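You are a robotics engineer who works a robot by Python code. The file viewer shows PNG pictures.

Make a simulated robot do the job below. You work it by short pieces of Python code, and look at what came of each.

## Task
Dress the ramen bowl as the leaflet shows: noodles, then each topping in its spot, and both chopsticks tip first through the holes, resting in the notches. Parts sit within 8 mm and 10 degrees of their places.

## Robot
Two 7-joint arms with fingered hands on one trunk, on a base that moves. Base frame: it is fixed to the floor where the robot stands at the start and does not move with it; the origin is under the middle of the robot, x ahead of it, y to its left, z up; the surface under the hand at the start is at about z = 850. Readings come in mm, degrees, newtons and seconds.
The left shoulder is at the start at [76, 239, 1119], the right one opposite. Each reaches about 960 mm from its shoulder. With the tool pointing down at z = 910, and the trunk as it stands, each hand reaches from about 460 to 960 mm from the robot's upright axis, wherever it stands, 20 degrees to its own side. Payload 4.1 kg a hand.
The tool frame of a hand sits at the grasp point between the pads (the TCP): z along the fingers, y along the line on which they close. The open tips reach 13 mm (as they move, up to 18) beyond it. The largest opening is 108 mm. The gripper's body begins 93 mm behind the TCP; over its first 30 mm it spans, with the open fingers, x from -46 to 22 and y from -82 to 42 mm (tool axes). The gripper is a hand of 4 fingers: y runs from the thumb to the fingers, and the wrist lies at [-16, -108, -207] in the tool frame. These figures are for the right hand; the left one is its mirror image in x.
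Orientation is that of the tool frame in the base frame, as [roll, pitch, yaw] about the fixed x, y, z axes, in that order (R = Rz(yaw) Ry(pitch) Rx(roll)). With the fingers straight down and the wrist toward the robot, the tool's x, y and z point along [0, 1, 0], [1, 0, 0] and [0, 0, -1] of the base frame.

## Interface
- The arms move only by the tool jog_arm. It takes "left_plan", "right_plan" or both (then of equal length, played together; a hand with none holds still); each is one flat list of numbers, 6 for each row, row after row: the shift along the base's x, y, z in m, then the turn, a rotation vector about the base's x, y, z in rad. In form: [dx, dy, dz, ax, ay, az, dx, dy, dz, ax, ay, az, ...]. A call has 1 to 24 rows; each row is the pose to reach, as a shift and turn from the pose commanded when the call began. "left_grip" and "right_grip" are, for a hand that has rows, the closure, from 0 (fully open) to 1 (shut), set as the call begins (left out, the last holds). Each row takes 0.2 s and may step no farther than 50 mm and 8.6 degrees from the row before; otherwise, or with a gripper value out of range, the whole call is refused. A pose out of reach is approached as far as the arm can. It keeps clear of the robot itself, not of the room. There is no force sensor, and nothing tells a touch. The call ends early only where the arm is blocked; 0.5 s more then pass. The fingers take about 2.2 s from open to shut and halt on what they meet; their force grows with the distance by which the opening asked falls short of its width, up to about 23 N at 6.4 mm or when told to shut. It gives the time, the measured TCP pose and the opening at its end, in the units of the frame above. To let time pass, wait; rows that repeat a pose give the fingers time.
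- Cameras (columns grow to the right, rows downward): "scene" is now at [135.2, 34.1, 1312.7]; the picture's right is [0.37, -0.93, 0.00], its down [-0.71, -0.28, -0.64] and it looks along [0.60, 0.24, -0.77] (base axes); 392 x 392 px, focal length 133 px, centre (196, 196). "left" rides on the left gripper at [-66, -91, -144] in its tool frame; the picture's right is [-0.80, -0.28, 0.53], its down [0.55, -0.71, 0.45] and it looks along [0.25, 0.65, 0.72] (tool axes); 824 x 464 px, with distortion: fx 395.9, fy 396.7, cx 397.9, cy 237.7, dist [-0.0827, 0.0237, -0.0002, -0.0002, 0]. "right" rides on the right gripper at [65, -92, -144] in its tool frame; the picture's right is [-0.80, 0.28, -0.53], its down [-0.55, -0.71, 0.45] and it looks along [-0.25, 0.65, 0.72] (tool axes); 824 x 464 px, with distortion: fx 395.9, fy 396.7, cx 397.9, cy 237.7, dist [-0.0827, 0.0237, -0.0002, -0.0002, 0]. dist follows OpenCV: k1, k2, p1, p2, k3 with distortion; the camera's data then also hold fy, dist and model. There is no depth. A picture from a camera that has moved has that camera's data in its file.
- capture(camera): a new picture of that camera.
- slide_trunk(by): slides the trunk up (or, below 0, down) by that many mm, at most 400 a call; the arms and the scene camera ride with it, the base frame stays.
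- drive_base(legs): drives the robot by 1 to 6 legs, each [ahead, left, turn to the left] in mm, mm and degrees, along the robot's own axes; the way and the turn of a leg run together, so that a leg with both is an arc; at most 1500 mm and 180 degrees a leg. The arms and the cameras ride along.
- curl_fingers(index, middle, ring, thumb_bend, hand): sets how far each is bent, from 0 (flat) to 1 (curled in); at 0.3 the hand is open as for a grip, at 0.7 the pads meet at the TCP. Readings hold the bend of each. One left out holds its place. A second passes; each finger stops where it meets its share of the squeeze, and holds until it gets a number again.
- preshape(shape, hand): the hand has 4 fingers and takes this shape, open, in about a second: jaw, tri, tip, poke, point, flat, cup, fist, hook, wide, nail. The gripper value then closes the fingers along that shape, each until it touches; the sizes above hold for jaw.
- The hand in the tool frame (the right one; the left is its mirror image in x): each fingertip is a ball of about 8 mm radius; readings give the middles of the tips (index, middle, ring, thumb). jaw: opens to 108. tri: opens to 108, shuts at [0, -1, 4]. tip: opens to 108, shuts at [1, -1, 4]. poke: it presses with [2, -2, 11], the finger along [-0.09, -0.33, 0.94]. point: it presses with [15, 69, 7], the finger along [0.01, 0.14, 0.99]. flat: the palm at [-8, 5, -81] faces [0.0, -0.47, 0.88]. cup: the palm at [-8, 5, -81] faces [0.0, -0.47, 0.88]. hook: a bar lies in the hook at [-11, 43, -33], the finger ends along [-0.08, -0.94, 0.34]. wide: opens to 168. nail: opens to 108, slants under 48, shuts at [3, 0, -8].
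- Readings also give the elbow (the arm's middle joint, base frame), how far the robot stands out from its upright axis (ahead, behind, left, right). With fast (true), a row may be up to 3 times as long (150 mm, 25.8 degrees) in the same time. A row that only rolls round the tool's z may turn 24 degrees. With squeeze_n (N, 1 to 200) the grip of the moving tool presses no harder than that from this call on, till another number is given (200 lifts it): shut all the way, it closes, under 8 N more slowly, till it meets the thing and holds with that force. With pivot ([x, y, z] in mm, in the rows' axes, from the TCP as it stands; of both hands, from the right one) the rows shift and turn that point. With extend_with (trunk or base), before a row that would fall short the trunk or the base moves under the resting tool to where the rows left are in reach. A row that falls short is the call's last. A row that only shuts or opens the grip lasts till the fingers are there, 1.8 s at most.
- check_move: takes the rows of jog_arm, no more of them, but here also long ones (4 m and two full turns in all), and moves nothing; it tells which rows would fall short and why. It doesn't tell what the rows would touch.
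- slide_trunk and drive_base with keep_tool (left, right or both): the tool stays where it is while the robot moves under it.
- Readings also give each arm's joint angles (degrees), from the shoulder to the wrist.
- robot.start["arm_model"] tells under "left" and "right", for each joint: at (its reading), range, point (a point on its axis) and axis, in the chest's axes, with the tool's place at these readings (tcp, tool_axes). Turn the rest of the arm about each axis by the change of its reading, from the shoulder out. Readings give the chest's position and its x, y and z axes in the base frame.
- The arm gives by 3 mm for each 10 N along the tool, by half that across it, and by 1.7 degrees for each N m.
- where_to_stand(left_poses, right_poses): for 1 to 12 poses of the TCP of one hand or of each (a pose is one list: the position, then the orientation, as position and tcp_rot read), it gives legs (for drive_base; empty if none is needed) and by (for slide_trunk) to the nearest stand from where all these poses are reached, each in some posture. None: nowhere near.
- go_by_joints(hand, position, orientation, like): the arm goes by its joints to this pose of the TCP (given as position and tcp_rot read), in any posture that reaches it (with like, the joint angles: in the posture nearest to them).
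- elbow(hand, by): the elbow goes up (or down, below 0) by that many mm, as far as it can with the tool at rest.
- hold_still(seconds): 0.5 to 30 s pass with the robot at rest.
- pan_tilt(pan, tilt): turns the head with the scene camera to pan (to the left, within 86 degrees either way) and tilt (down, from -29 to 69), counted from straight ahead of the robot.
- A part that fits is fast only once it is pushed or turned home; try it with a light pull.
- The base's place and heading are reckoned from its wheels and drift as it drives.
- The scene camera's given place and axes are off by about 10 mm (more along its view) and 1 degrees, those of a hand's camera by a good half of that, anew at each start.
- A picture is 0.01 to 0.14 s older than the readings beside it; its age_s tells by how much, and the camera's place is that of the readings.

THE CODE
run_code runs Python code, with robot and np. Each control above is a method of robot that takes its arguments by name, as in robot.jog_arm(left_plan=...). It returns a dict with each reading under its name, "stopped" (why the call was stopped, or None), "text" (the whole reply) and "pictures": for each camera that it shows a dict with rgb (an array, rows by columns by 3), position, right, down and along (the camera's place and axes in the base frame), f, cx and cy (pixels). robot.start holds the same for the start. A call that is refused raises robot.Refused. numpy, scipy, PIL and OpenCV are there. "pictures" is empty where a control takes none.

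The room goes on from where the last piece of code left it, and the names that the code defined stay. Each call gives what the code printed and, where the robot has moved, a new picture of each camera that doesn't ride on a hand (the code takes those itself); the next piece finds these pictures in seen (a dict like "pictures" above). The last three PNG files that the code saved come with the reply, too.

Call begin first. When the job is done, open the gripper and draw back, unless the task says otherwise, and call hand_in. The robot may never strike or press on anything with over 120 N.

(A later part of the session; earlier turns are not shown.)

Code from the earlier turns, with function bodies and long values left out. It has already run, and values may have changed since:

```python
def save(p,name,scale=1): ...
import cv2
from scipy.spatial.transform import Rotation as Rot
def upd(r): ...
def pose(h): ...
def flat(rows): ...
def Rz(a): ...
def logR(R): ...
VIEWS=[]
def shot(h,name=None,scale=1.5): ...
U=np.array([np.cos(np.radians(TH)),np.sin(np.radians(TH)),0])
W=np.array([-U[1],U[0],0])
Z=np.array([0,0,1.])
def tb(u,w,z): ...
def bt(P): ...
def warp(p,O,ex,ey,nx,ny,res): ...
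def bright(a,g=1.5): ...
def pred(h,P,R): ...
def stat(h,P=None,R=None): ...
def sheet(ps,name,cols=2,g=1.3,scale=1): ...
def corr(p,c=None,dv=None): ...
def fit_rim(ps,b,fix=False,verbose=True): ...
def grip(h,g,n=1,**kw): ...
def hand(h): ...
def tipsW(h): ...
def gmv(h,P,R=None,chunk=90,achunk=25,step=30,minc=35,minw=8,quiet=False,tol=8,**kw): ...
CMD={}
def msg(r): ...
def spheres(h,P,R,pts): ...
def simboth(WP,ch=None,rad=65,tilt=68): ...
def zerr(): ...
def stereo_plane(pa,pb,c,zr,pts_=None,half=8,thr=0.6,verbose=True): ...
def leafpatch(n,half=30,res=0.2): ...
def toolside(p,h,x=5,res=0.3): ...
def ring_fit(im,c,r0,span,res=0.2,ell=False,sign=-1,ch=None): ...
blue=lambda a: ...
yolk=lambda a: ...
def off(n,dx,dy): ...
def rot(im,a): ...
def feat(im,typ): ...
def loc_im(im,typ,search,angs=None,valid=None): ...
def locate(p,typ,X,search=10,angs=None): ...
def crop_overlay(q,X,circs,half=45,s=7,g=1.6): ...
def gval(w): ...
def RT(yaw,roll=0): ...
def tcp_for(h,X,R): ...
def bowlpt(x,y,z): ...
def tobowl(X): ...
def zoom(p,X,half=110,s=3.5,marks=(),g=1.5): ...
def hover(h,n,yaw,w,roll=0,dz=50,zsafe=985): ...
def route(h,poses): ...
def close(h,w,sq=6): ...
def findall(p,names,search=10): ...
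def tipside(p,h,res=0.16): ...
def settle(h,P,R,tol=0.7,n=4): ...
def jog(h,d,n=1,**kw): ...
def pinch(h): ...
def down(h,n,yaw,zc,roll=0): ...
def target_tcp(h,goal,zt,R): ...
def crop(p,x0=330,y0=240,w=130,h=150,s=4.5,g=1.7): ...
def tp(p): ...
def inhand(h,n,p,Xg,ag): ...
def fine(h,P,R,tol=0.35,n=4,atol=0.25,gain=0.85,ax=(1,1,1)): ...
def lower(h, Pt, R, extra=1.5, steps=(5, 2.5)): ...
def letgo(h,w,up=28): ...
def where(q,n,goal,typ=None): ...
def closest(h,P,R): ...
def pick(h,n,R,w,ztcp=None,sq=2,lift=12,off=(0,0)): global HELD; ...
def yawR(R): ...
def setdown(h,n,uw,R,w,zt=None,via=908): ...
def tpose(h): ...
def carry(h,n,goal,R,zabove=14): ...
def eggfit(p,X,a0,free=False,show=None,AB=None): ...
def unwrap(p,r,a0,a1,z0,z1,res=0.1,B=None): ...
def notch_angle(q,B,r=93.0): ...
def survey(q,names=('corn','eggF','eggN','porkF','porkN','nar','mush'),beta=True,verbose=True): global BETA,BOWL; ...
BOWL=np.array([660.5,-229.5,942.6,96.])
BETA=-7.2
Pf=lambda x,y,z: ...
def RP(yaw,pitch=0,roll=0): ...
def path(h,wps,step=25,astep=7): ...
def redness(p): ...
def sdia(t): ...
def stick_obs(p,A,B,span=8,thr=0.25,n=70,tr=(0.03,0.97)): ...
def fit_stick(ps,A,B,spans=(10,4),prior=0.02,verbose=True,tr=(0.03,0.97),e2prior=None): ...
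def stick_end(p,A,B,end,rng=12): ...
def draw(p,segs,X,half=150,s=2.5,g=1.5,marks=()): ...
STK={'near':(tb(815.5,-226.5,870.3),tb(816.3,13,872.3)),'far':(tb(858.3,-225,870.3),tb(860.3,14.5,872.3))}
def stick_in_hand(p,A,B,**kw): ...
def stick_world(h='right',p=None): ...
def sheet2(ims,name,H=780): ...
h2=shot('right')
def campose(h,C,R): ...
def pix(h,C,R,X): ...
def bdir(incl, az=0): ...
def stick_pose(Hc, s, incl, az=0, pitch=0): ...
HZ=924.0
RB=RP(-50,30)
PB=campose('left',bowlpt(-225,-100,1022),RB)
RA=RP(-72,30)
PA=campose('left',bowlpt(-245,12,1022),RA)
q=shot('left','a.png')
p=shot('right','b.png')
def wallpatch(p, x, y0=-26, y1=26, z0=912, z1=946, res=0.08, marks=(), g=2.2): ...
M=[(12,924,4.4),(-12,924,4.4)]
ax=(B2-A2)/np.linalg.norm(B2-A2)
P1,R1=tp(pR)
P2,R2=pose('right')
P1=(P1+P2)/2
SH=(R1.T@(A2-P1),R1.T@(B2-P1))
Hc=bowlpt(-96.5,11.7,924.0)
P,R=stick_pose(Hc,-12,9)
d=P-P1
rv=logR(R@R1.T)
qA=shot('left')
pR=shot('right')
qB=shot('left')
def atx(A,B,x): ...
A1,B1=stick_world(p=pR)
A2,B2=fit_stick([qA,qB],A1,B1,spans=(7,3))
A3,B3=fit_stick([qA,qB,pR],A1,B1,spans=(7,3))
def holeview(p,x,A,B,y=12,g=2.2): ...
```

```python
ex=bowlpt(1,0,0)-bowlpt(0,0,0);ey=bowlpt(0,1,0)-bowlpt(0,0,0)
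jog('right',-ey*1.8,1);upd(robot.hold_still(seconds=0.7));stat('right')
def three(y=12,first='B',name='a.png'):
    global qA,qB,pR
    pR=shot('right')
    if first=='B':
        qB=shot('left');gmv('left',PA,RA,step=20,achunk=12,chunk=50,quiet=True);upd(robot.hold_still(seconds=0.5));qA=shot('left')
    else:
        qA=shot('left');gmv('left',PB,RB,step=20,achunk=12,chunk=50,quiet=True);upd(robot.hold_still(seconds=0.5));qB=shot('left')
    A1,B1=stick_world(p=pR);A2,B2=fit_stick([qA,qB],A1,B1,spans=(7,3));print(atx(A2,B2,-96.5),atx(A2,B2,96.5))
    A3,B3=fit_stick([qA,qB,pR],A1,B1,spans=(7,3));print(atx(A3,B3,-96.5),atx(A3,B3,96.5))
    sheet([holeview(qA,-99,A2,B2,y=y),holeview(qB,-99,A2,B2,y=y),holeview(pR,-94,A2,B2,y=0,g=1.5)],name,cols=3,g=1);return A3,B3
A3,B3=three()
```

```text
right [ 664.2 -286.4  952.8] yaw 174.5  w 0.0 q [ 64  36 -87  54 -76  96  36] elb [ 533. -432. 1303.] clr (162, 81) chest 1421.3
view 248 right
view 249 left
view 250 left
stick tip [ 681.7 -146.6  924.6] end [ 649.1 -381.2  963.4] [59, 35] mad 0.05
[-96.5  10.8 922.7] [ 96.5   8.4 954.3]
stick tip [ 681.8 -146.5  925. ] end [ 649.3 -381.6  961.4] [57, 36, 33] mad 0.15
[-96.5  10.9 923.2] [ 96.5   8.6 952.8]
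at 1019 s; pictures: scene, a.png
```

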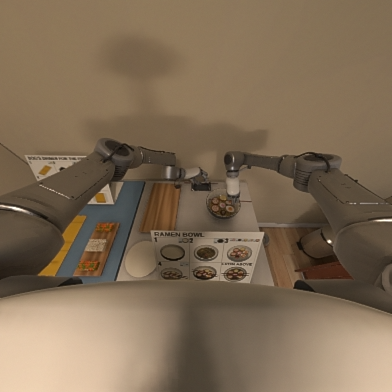

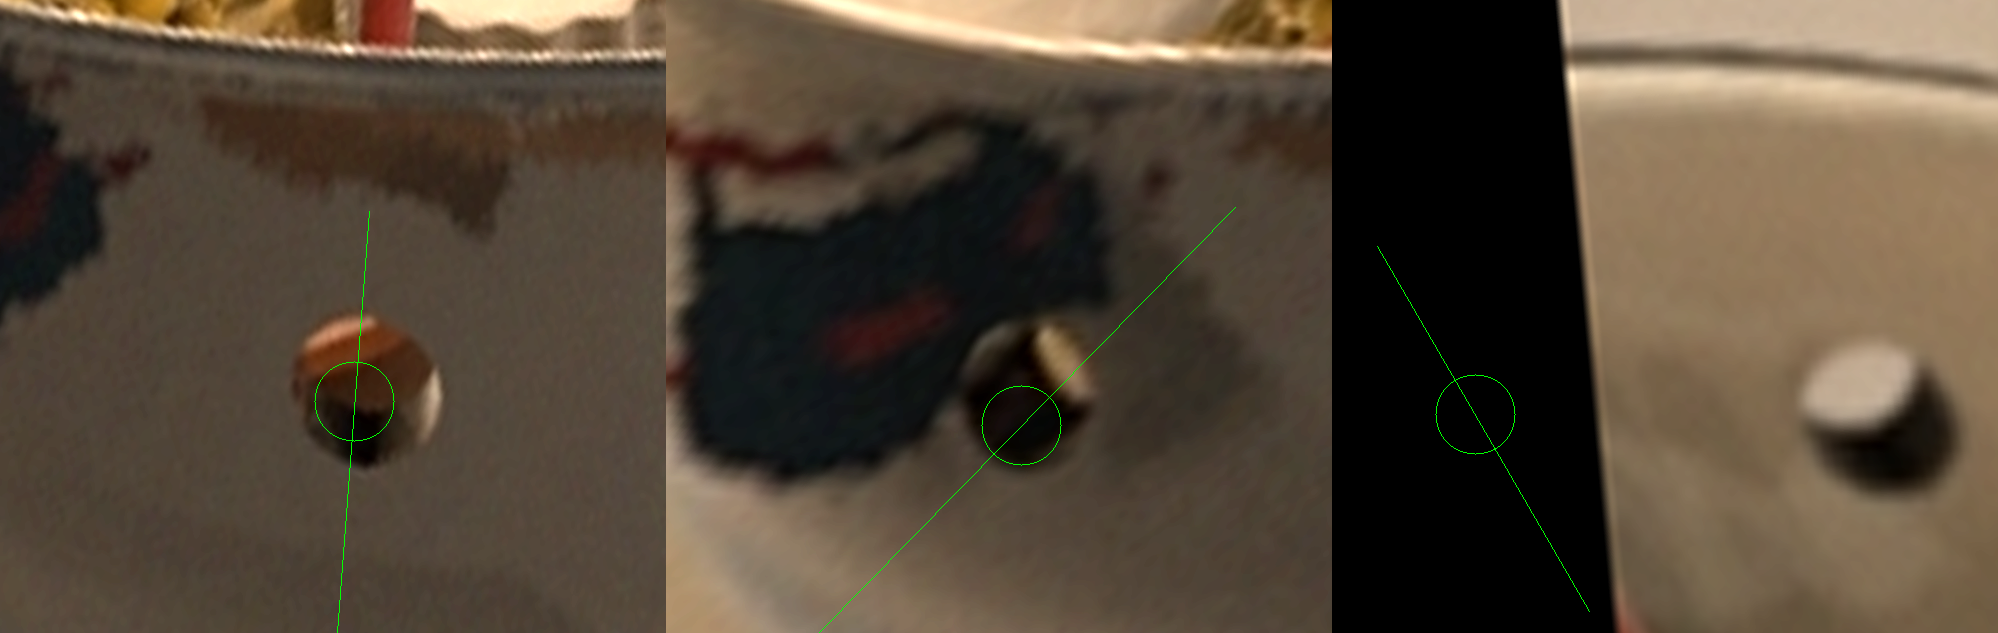

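```python
d9=bdir(9.2)
def thick_px(p):
    A1,B1=stick_world(p=p);a,b=fit_stick([p],A1,B1,e2prior=30,spans=(6,3),verbose=False);P1,R1=tp(p);e=stick_end(p,a,b,1)
    return (R1.T@(a-P1)).round(1),(R1.T@(b-P1)).round(1),e and e[0]
print(thick_px(pR));ims=[]
for k,dd in enumerate((-d9*7+Z*0.5-ey*0.3,-d9*4,-d9*4)):
    jog('right',dd,2);upd(robot.hold_still(seconds=0.5));q=shot('left');p=shot('right');print(tobowl(stick_world(p=p)[0]),thick_px(p))
    ims.append(wallpatch(q,-99,-8,32,910,948,0.06))
sheet(ims,'a.png',cols=3,g=1)
```

```text
(array([-144.6,   -5.3,    6.5]), array([95.2,  3.6,  2.4]), np.float64(1.0))
view 251 left
view 252 right
[-92.5   9. ] (array([-144.7,   -2.6,    6.4]), array([95.2,  2.1,  2.4]), np.float64(0.8))
view 253 left
view 254 right
[-95.4  10.1] (array([-144.7,   -2.6,    6.4]), array([95.2,  2.1,  2.4]), np.float64(0.8))
view 255 left
view 256 right
[-98.8  10.9] (array([-144.7,   -2.9,    6.4]), array([95.2,  2.2,  2.4]), np.float64(0.8))
at 1023 s; pictures: scene, a.png
```

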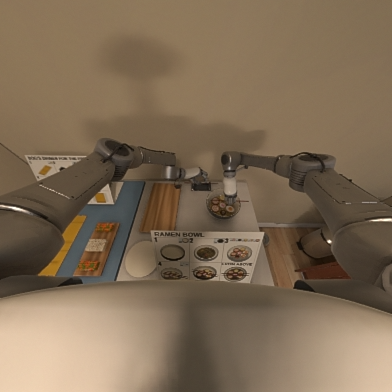

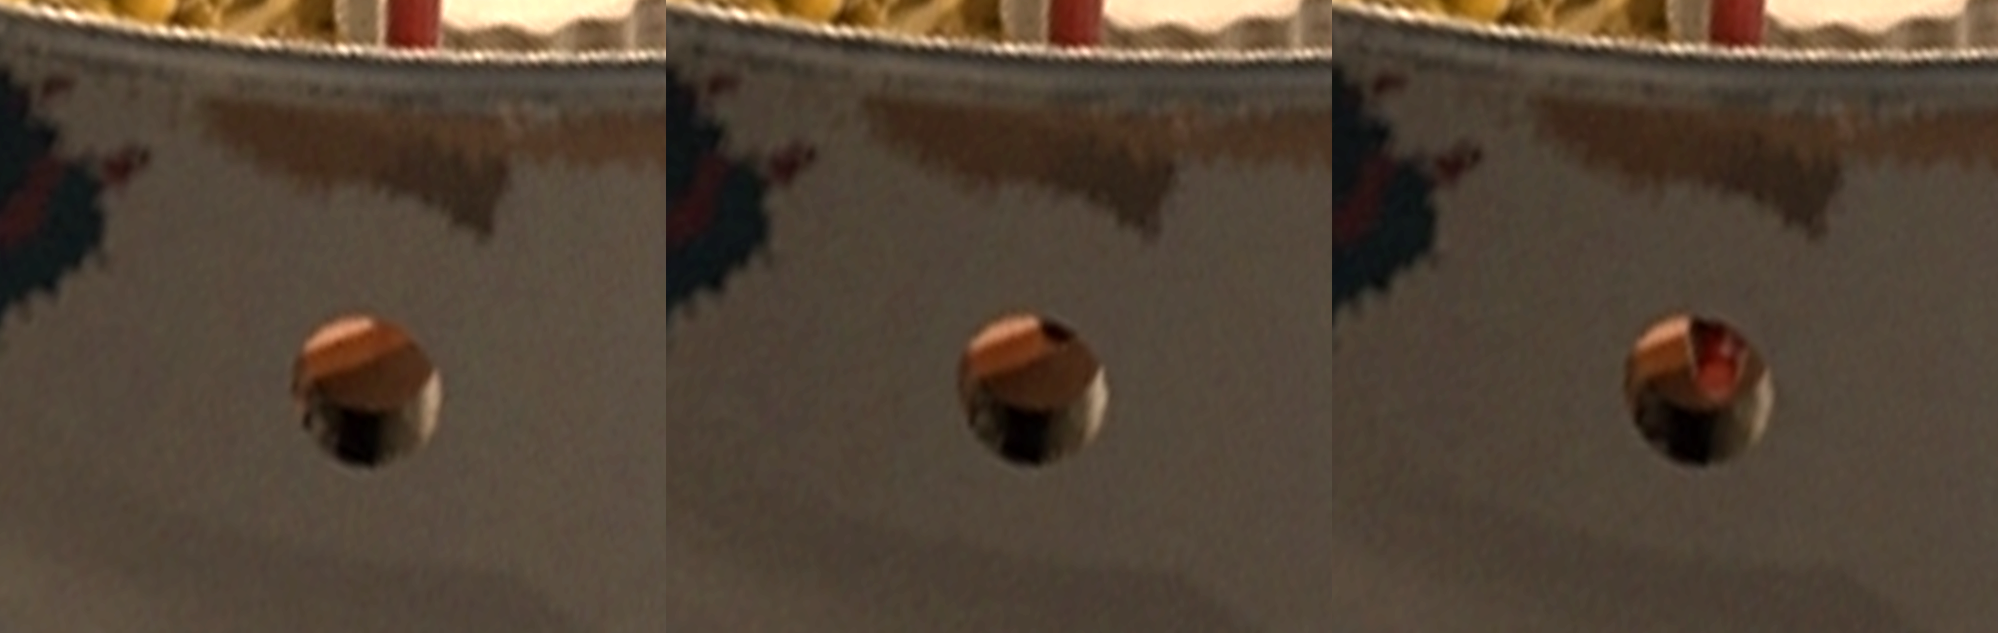

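```python
ims=[]
for dd in (-d9*6+ey*0.8-Z*0.3,-d9*12):
    jog('right',dd,3);upd(robot.hold_still(seconds=0.5));q=shot('left');p=shot('right');print(tobowl(stick_world(p=p)[0]),thick_px(p))
    ims.append(wallpatch(q,-99,-8,32,900,948,0.07))
A1,B1=stick_world(p=p);A2,B2=fit_stick([q,p],A1,B1,spans=(7,3));print(atx(A2,B2,-96.5),atx(A2,B2,96.5),stick_end(q,A2,B2,0),tobowl(A2))
ims.append(cv2.resize(wallpatch(q,94,-8,32,910,958,0.07,g=1.6),ims[0].shape[1::-1]))
sheet(ims,'a.png',cols=3,g=1);save(q,'b.png',1.5)
```

```text
view 257 left
view 258 right
[-104.8   10.6] (array([-144.7,   -3. ,    6.5]), array([95.2,  2.4,  2.4]), np.float64(0.9))
view 259 left
view 260 right
[-117.9   10.3] (array([-144.7,   -3.2,    6.4]), array([95.2,  2.4,  2.4]), np.float64(1.1))
stick tip [ 683.9 -114.1  917.5] end [ 654.8 -349.4  955.1] [55, 34] mad 0.05
[-96.5   8.8 920.8] [ 96.5   9.3 951.4] (np.float64(-2.7), np.float64(0.28)) [-117.4    8.7]
at 1026 s; pictures: scene, a.png, b.png
```

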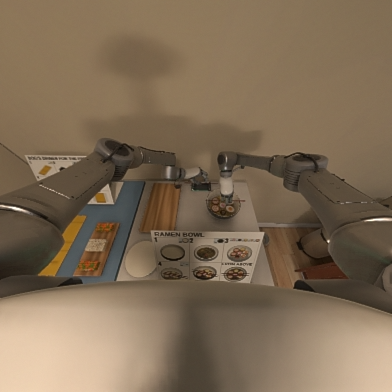

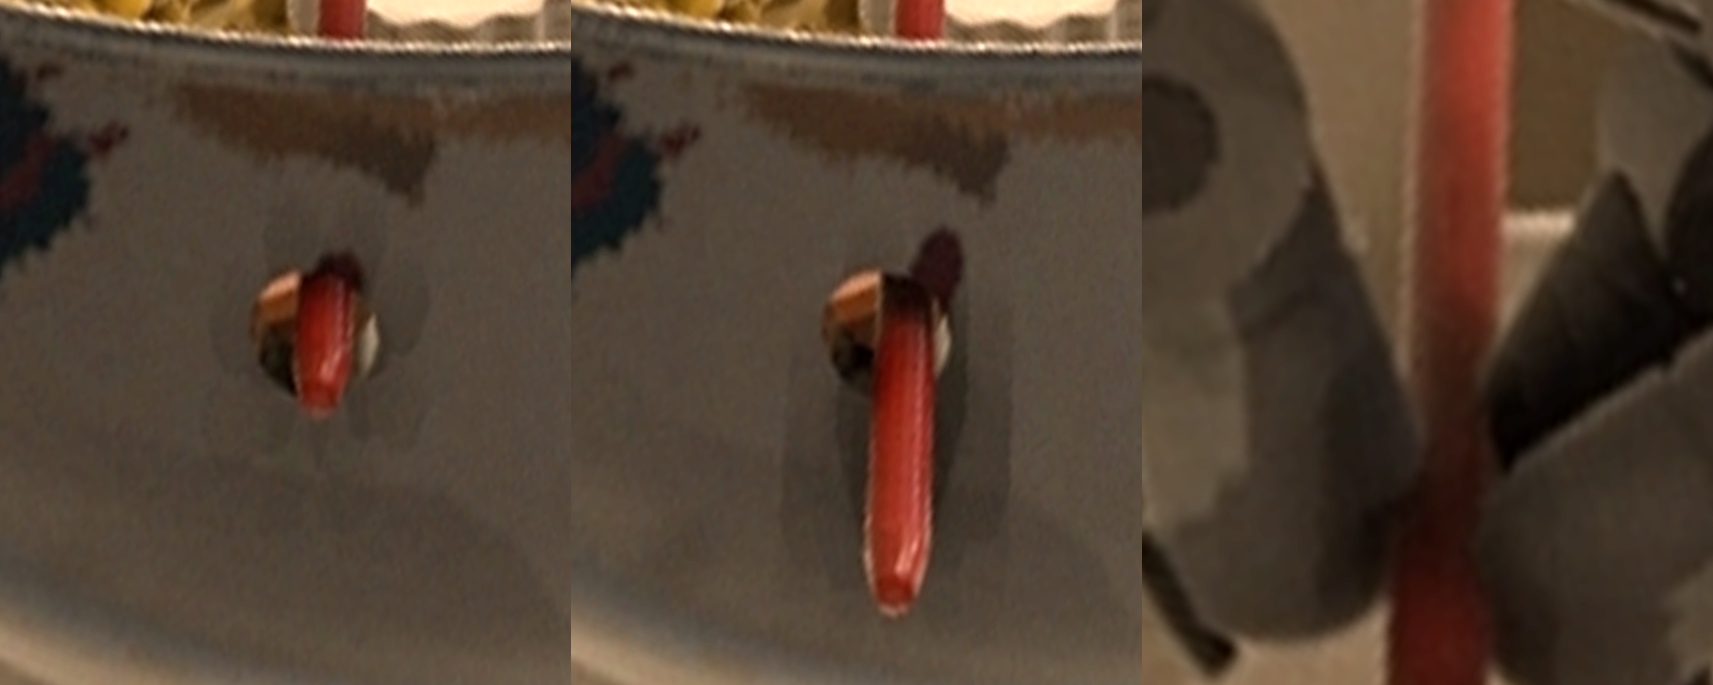

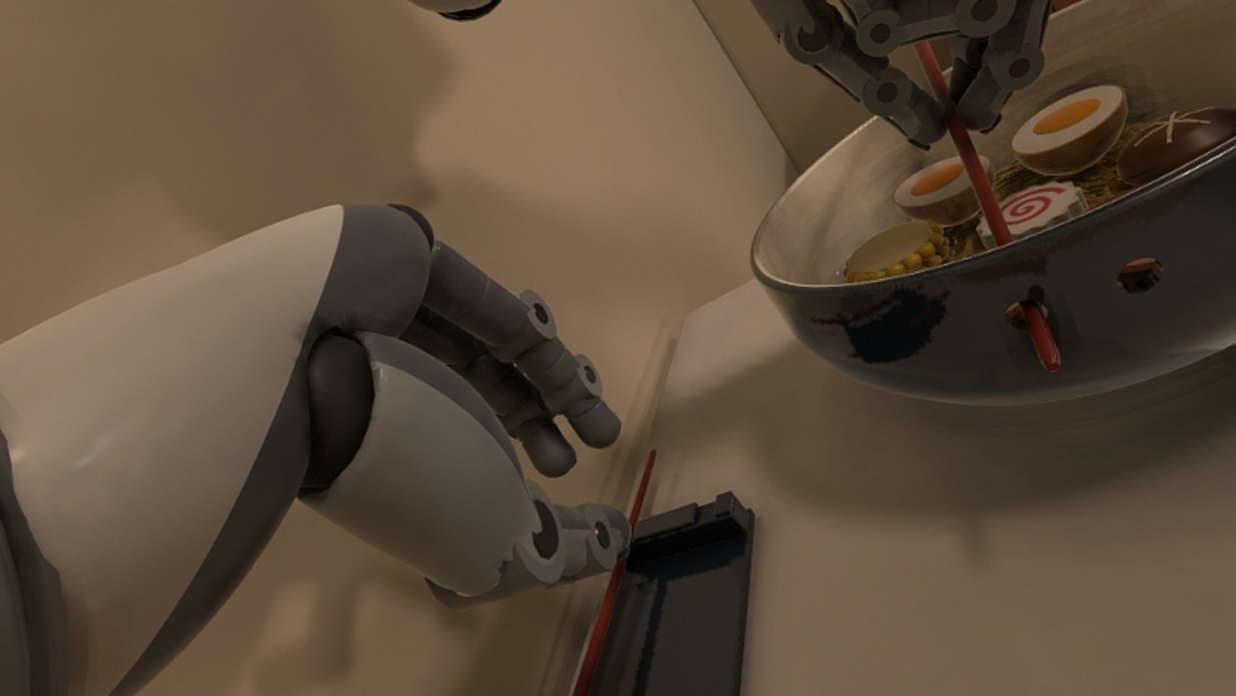

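```python
def notchview(p,x=94,AB=None,y0=-26,y1=26,z0=914,z1=960,res=0.08,g=1.6):
    im=wallpatch(p,x,y0,y1,z0,z1,res,g=g)
    for y in (-12,12):
        for s in (-4.5,4.5):cv2.line(im,(int((y1-y-s)/res),int((z1-942.6)/res)),(int((y1-y-s)/res),int((z1-920)/res)),(0,255,255),1)
    if AB is not None:
        A,B=fit_stick([p],*AB,spans=(5,3),prior=0.05,verbose=False);m=atx(A,B,x);cv2.circle(im,(int((y1-m[1])/res),int((z1-m[2])/res)),int(3.65/res),(0,255,0),1)
    return im
def rimtop(p,AB=None,res=0.08,g=1.5,z=942.6):
    im=bright(warp(corr(p),bowlpt(115,26,z),-ey,-ex,int(52/res),int(46/res),res),g).copy()
    for y in (-12,12):
        for s in (-4.5,4.5):cv2.line(im,(int((26-y-s)/res),int((115-100)/res)),(int((26-y-s)/res),int((115-93)/res)),(0,255,255),1)
    return im
sheet([notchview(VIEWS[244]),notchview(VIEWS[255]),notchview(q,AB=(A2,B2)),rimtop(p),rimtop(VIEWS[241]),notchview(VIEWS[242])],'a.png',cols=3,g=1)
```

```text
at 1026 s; pictures: a.png
```

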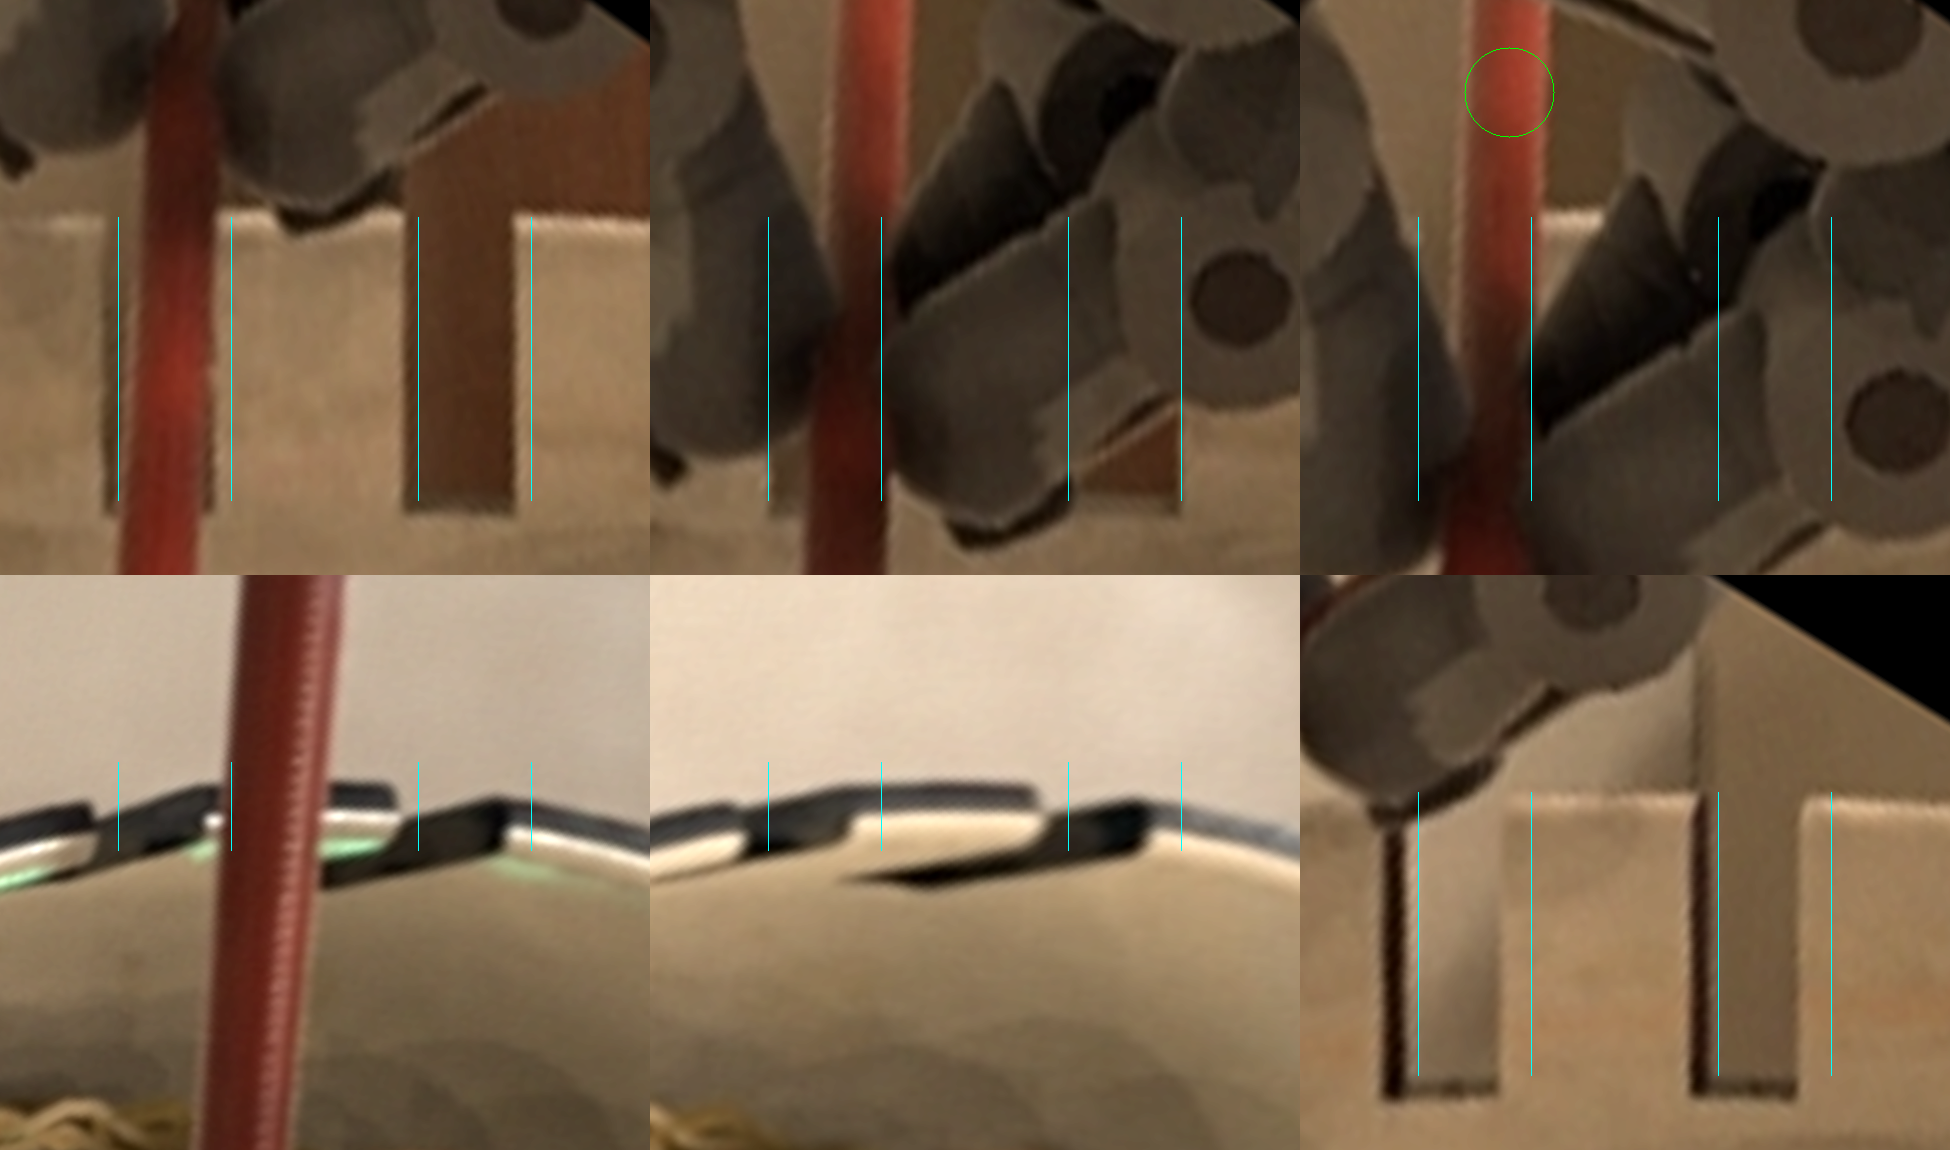

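```python
def swing(Hc,dincl,daz=0,shift=np.zeros(3),n=4,h='right'):
    P,R=tpose(h);rv=-ey*np.radians(dincl)+Z*np.radians(daz);rows=[]
    for k in range(1,n+1):
        Rk=Rot.from_rotvec(rv*k/n).as_matrix();rows.append(list((Hc+Rk@(P-Hc)+shift*k/n-P)/1000)+list(rv*k/n))
    r=upd(robot.jog_arm(**{h+'_plan':flat(rows)}));msg(r);CMD.pop(h,None);upd(robot.hold_still(seconds=0.5))
print(bt(Rot.from_rotvec(-ey*0.1).as_matrix()@ex))
Hc=bowlpt(-96.5,11.5,923.7)
swing(Hc,-1.8,0.42,ey*1.4-d9*1.5)
q=shot('left');p=shot('right');print(thick_px(p))
A1,B1=stick_world(p=p);A2,B2=fit_stick([q,p],A1,B1,spans=(7,3));print(atx(A2,B2,-96.5),atx(A2,B2,96.5))
sheet2([wallpatch(q,-99,-8,32,900,948,0.07),notchview(q,AB=(A2,B2)),rimtop(p)],'a.png',H=575)
```

```text
[-0.1 -1.   0.1]
view 261 left
view 262 right
(array([-144.7,   -3.5,    6.5]), array([95.2,  2.5,  2.4]), np.float64(1.1))
stick tip [ 685.6 -112.1  918.3] end [ 657.7 -348.7  947.4] [53, 32] mad 0.07
[-96.5  10.3 921.1] [ 96.5  12.  944.7]
at 1028 s; pictures: scene, a.png
```

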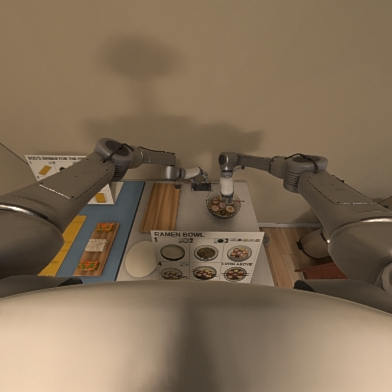

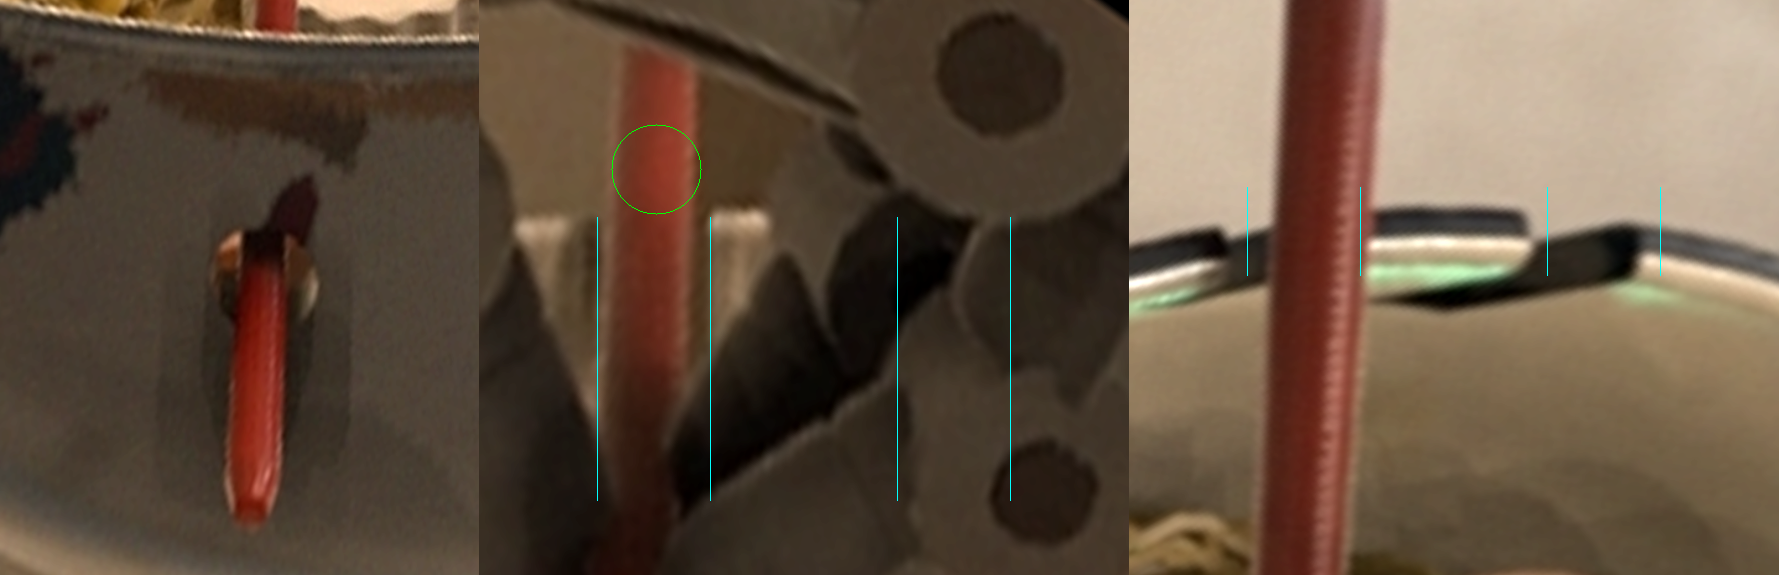

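```python
ims=[]
for da in (-2.8,-2.8):
    swing(Hc,da,n=5)
    q=shot('left');p=shot('right');print(thick_px(p))
    A1,B1=stick_world(p=p);A2,B2=fit_stick([q,p],A1,B1,spans=(7,3));print(atx(A2,B2,-96.5),atx(A2,B2,96.5))
    ims+=[cv2.resize(wallpatch(q,-99,-8,32,900,948,0.07),(650,575)),notchview(q,AB=(A2,B2)),rimtop(p)]
sheet(ims,'a.png',cols=3,g=1);sheet([q,p],'b.png');print([np.r_[tobowl(t),t[2]].round(1) for t in tipsW('right')[[0,1,3]]])
```

```text
view 263 left
view 264 right
(array([-144.7,   -3.6,    6.5]), array([95.2,  2.8,  2.4]), np.float64(1.1))
stick tip [ 685.8 -112.6  918.8] end [ 657.2 -350.2  938.1] [53, 26] mad 0.08
[-96.5  10.6 920.6] [ 96.5  11.7 936.2]
view 265 left
view 266 right
(array([-144.7,   -3.6,    6.4]), array([95.2,  2.7,  2.4]), np.float64(1.2))
stick tip [ 686.1 -112.1  920.1] end [ 657.8 -350.3  926.9] [47, 25] mad 0.10
[-96.5  10.8 920.8] [ 96.5  12.3 926.3]
[array([ 34.8,   5.1, 929.3]), array([ 15.4,   3.7, 927.5]), array([ 25.8,  23.2, 929.6])]
at 1032 s; pictures: scene, a.png, b.png
```

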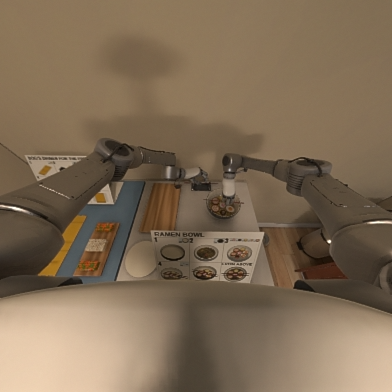

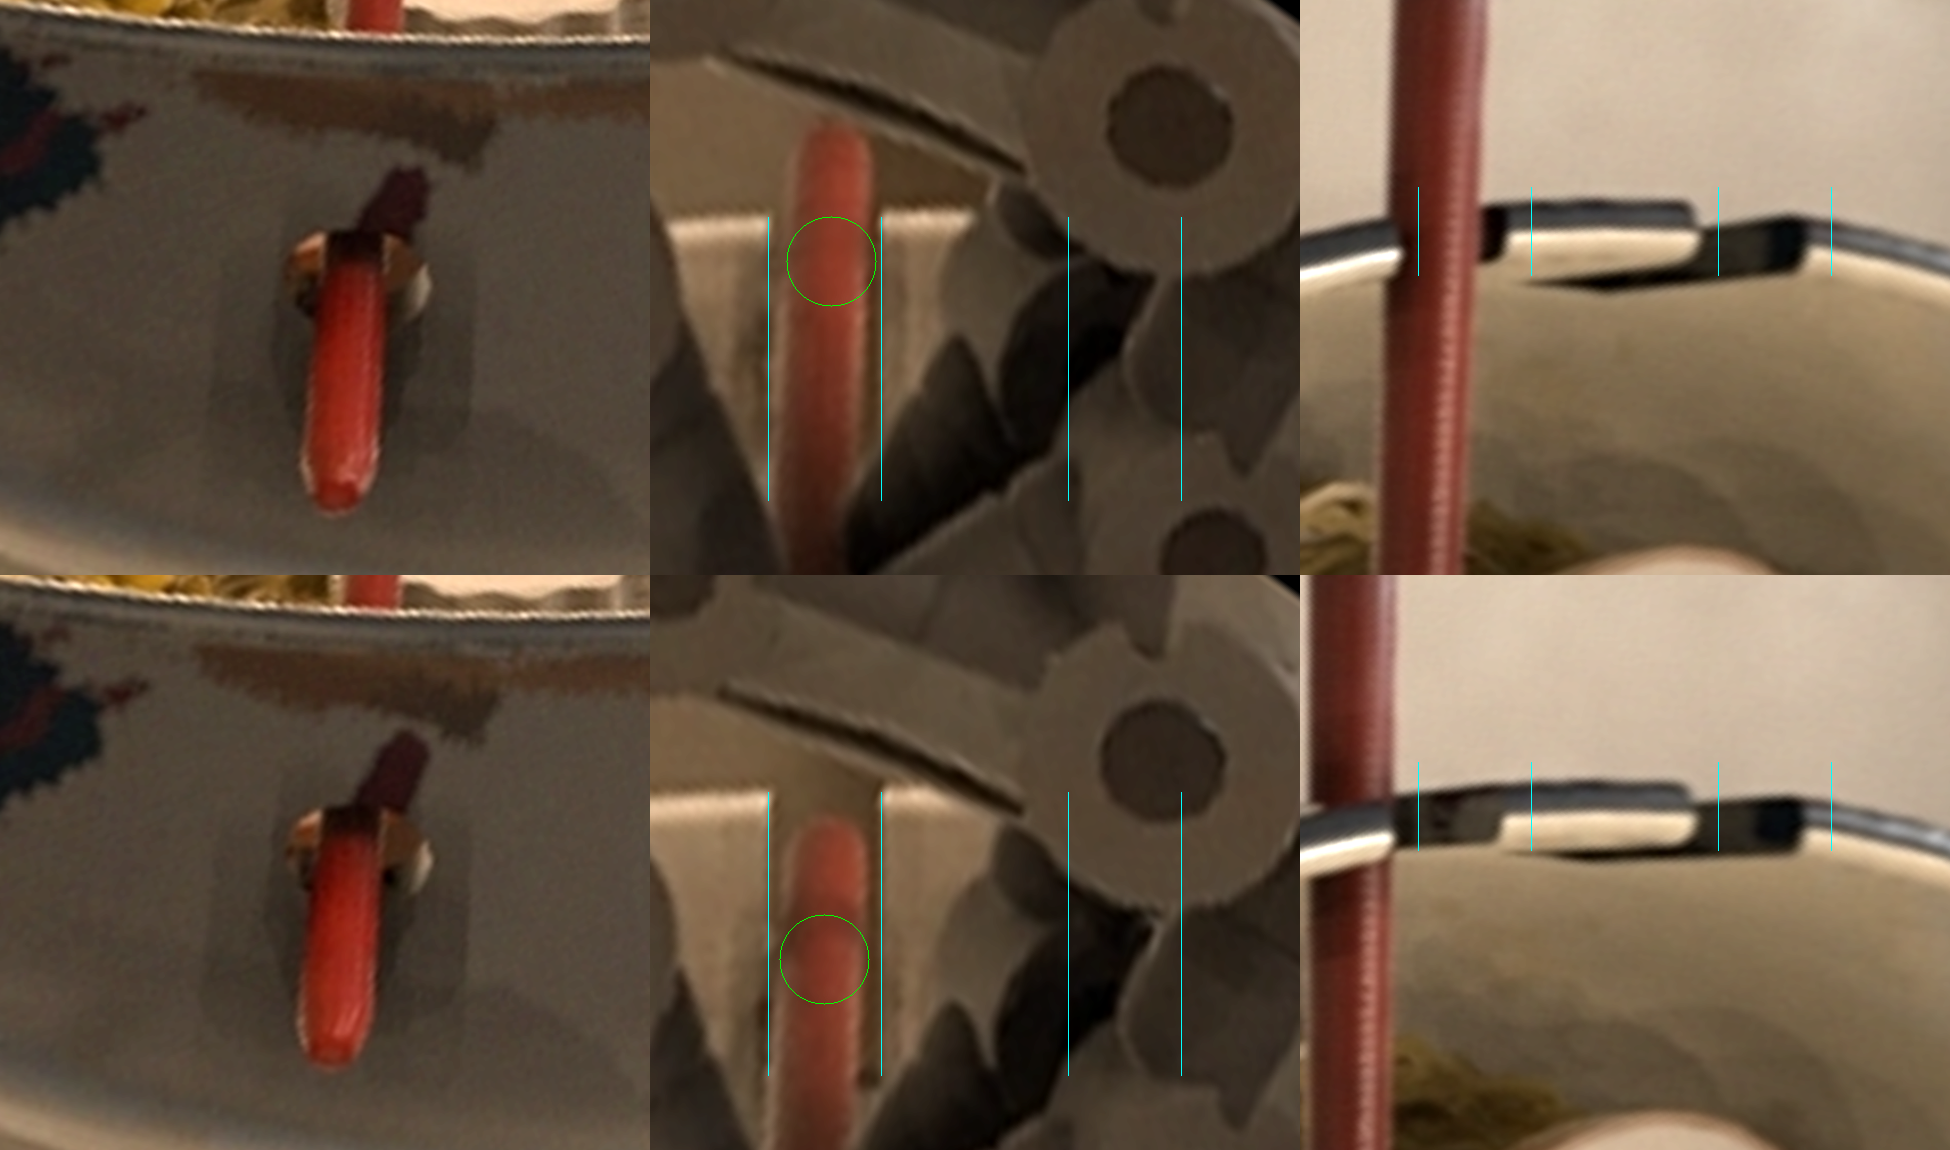

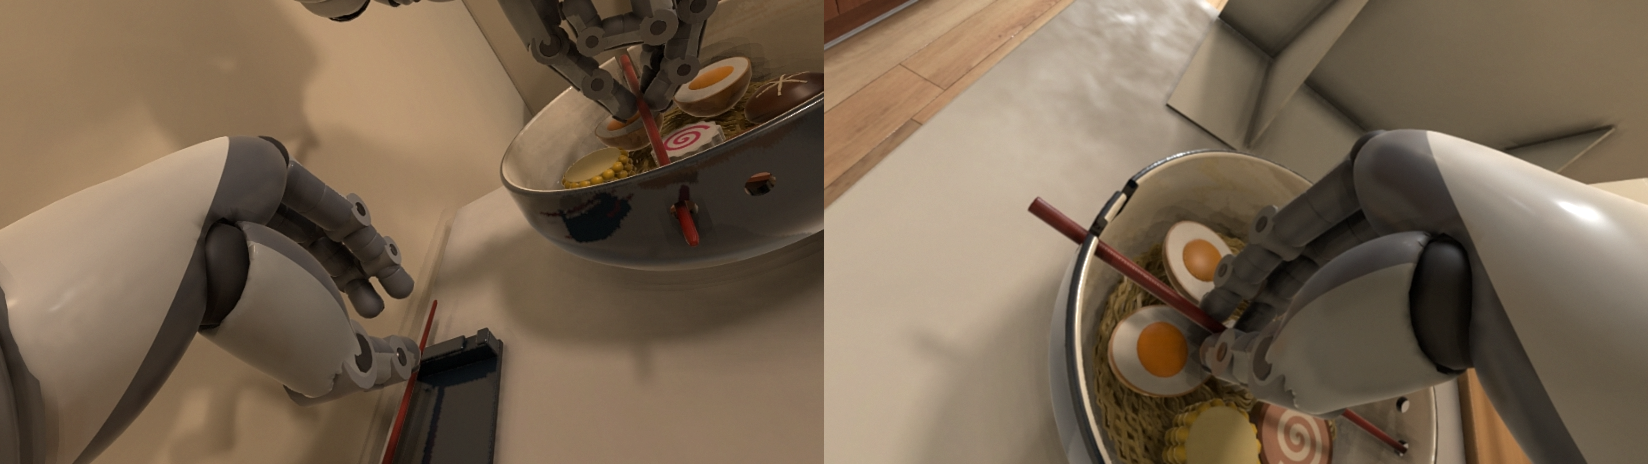

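```python
swing(Hc,-0.9,shift=-Z*0.7,n=3)
q0=shot('left');p0=shot('right');print(thick_px(p0))
grip('right',gval(14),n=2);upd(robot.hold_still(seconds=0.8));hand('right')
q=shot('left');p=shot('right')
jog('right',Z*30,6);CMD.clear()
P0,R0=pose('right');gmv('right',P0+Z*35,R0,step=15)
q2=shot('left');p2=shot('right')
sheet([q,p,q2,p2],'a.png')
```

```text
view 267 left
view 268 right
(array([-144.7,   -3.2,    6.5]), array([95.2,  2.3,  2.4]), np.float64(1.3))
right tri w 12.9 bend [0.65, 0.65, 0.95, 0.65] [[8.8, 13.7, 5.3], [-9.6, 13.6, 5.1], [-27.1, -8.3, -59.8], [0.5, -15.4, 2.7]]
view 269 left
view 270 right
right [ 672.4 -255.9  995.1] yaw 174.8 err [ 0.8 -0.8  0.3] 0.1deg w 12.9 q [ 64  39 -82  59 -72  95  35] elb [ 531. -448. 1320.] clr (173, 79) chest 1421.4
view 271 left
view 272 right
at 1039 s; pictures: scene, a.png
```

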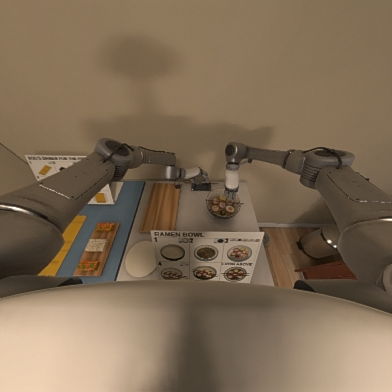

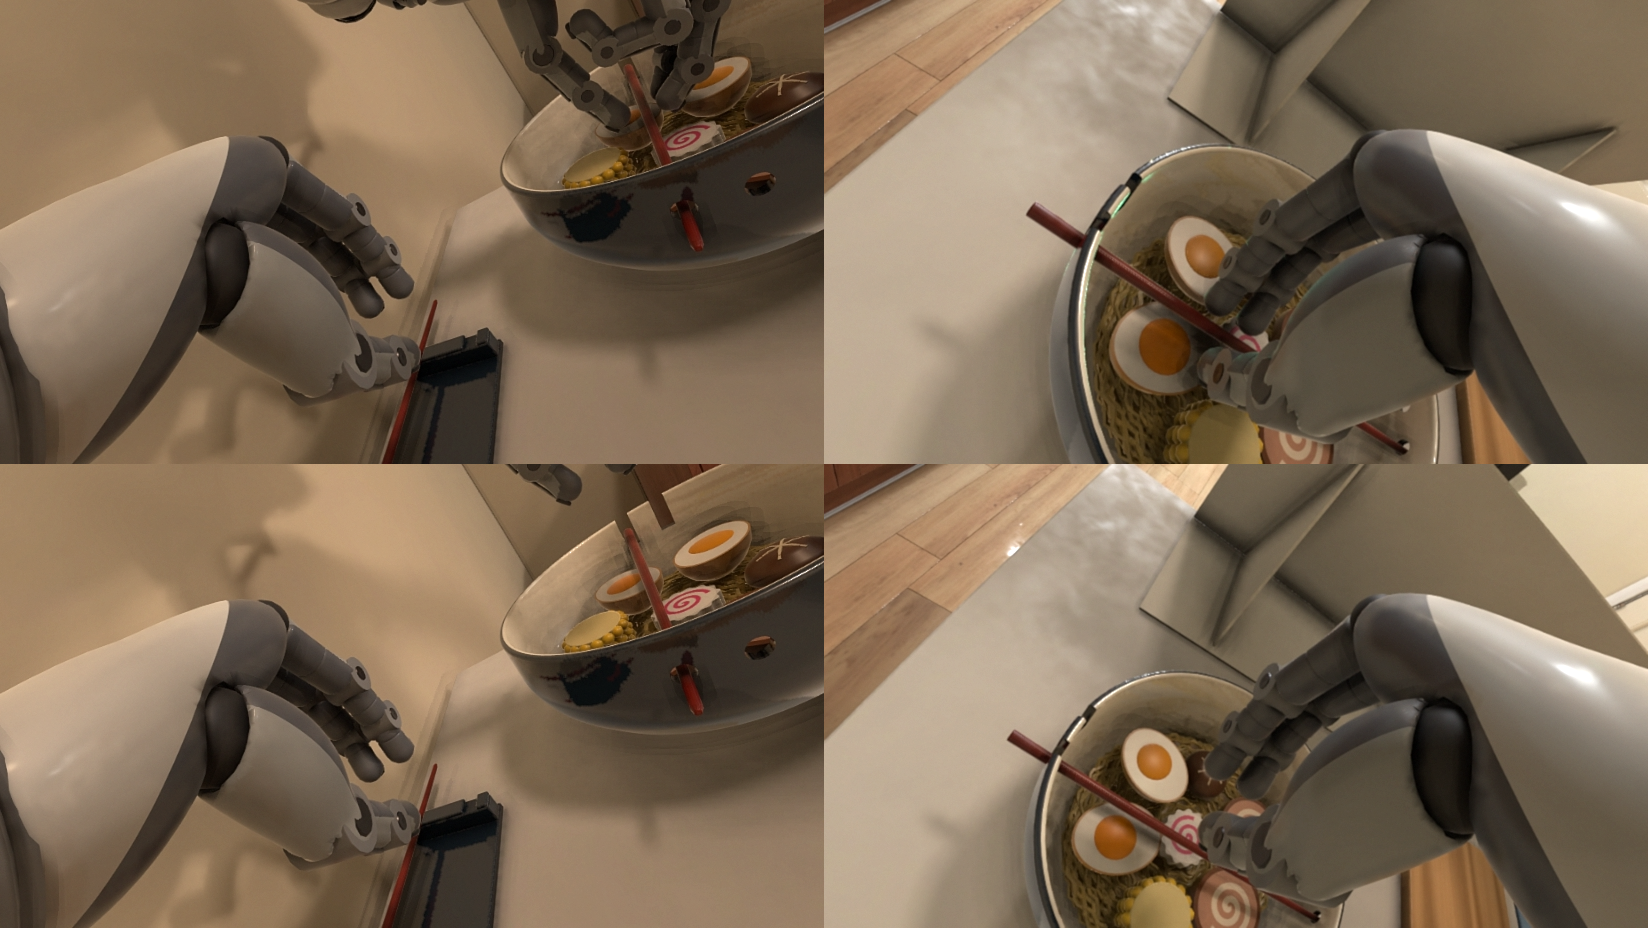

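```python
def stick_report(q,y,z=(921.8,922.7)):
    global BOWL
    B0=BOWL.copy()
    try:
        BOWL=fit_rim([corr(q)],BOWL,fix=True,verbose=False)
        A,B=fit_stick([q],bowlpt(-120,y,z[0]),bowlpt(120,y,z[1]),e2prior=30,spans=(6,3),verbose=False)
        print(q['id'],'bowl',BOWL[:2].round(1),'tip',tobowl(A),stick_end(q,A,B,0),'end',tobowl(B),stick_end(q,A,B,1))
    finally:BOWL=B0
for x in (q2,p2,p):stick_report(x,12)
gmv('left',tb(790,-20,1000),RP(-60,15),achunk=15)
gmv('left',tb(700,150,1000),RT(-50))
for (u,w,y) in ((670,-260,-150),(680,-250,-115),(690,-230,-80),(710,-190,-45),(750,-150,-10)):
    gmv('right',tb(u,w,1030),RP(y,0 if y<-20 else 10),step=30,achunk=20,quiet=y<-20)
grip('right',gval(15),squeeze_n=200)
A,B=STK['far'];G=A+(B-A)*134/240;R=RP(-0.7,20);P=tcp_for('right',G,R);print(bt(P))
for dz in (100,50,20,0):print(pred('right',P+Z*dz,R))
```

```text
271 bowl [ 659.3 -229.6] tip [-120.   11.] (np.float64(1.3), np.float64(0.28)) end [120.   13.6] None
272 bowl [ 661.2 -231.3] tip [-120.    11.8] None end [120.   14.1] (np.float64(0.2), np.float64(0.23))
270 bowl [ 660.  -230.6] tip [-120.   12.] None end [120.   14.5] (np.float64(0.4), np.float64(0.23))
left [790.5 -19.7 998.9] yaw -60.5 err [ 0.5  0.3 -1.1] 0.1deg w 18.6 q [  87   36 -120   74 -136  -12 -123] elb [ 570.  270. 1438.] clr (202, 75) chest 1420.4
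left [ 700.2  148.1 1001.7] yaw -49.9 err [ 0.2 -1.9  1.7] 0.2deg w 18.6 q [  94   52 -132   94 -134   -2 -122] elb [ 531.  358. 1503.] clr (145, 151) chest 1421.3
right [ 747.9 -149.7 1029.6] yaw -10.0 err [-2.1  0.3 -0.4] 0.3deg w 12.9 q [  90   34 -109   99 -143   67  -61] elb [ 573. -374. 1453.] clr (132, 116) chest 1420.6
[859.1 -90.7 875.1]
(array([  82.7,   21.1, -109.3,   72. , -156.7,   53.7,  -65.6]), np.float64(0.007211137574269811), (188, 17))
(array([  77.7,   17.1, -110.1,   64.6, -160.5,   51.1,  -64. ]), np.float64(0.05781865964482641), (166, 17))
(array([  74.5,   14.4, -110.5,   59.2, -162.7,   48.9,  -63.3]), np.float64(0.1896819938460632), (151, 17))
(array([  72.3,   12.4, -110.8,   54.9, -164. ,   47.1,  -62.8]), np.float64(0.006755767133966111), (139, 17))
at 1057 s; pictures: scene
```

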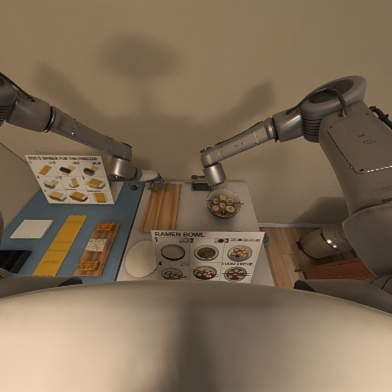

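```python
gmv('right',P+Z*70-U*25,R,step=20,achunk=12)
gmv('right',P+Z*25-U*8,R,step=12)
gmv('left',tb(790,100,965),RP(-58,5),step=20)
p=shot('right');q=shot('left');hand('right')
Pn,Rn=pose('right')
MK=[Pn+Rn@np.array(v) for v in ((10,60,-75),(10,68,-82),(10,55,-40),(10,42,-93))];print([bt(m)[0].round() for m in MK])
sheet2([draw(p,[STK['far']],G,130,3,marks=tipsW('right')[[0,1,3]]),draw(q,[STK['far']],G+Z*50,150,2.6,marks=list(tipsW('right')[[0,1,3]])+MK)],'a.png');save(q,'b.png',1.5)
```

```text
right [833.3 -91.1 944.9] yaw -2.1 err [-0.8 -0.4 -0.2] 0.4deg w 13.3 q [  80   20 -110   74 -160   57  -61] elb [ 575. -309. 1363.] clr (160, 46) chest 1421.7
right [852.7 -91.8 900.3] yaw -1.6 err [ 1.5 -1.1  0.2] 0.2deg w 13.3 q [  75   16 -111   63 -164   51  -62] elb [ 565. -290. 1321.] clr (150, 27) chest 1421.7
left [789.4 100.1 964.5] yaw -58.3 err [-0.6  0.1 -0.5] 0.3deg w 18.6 q [  90   35 -136   68 -138  -20 -115] elb [ 571.  272. 1452.] clr (221, 66) chest 1427.5
view 273 right
view 274 left
right tri w 13.3 bend [0.64, 0.65, 0.95, 0.65] [[9.6, 15.0, 4.6], [-9.6, 13.6, 5.1], [-27.1, -8.3, -59.8], [0.5, -15.4, 2.7]]
[np.float64(883.0), np.float64(889.0), np.float64(891.0), np.float64(860.0)]
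at 1063 s; pictures: scene, a.png, b.png
```

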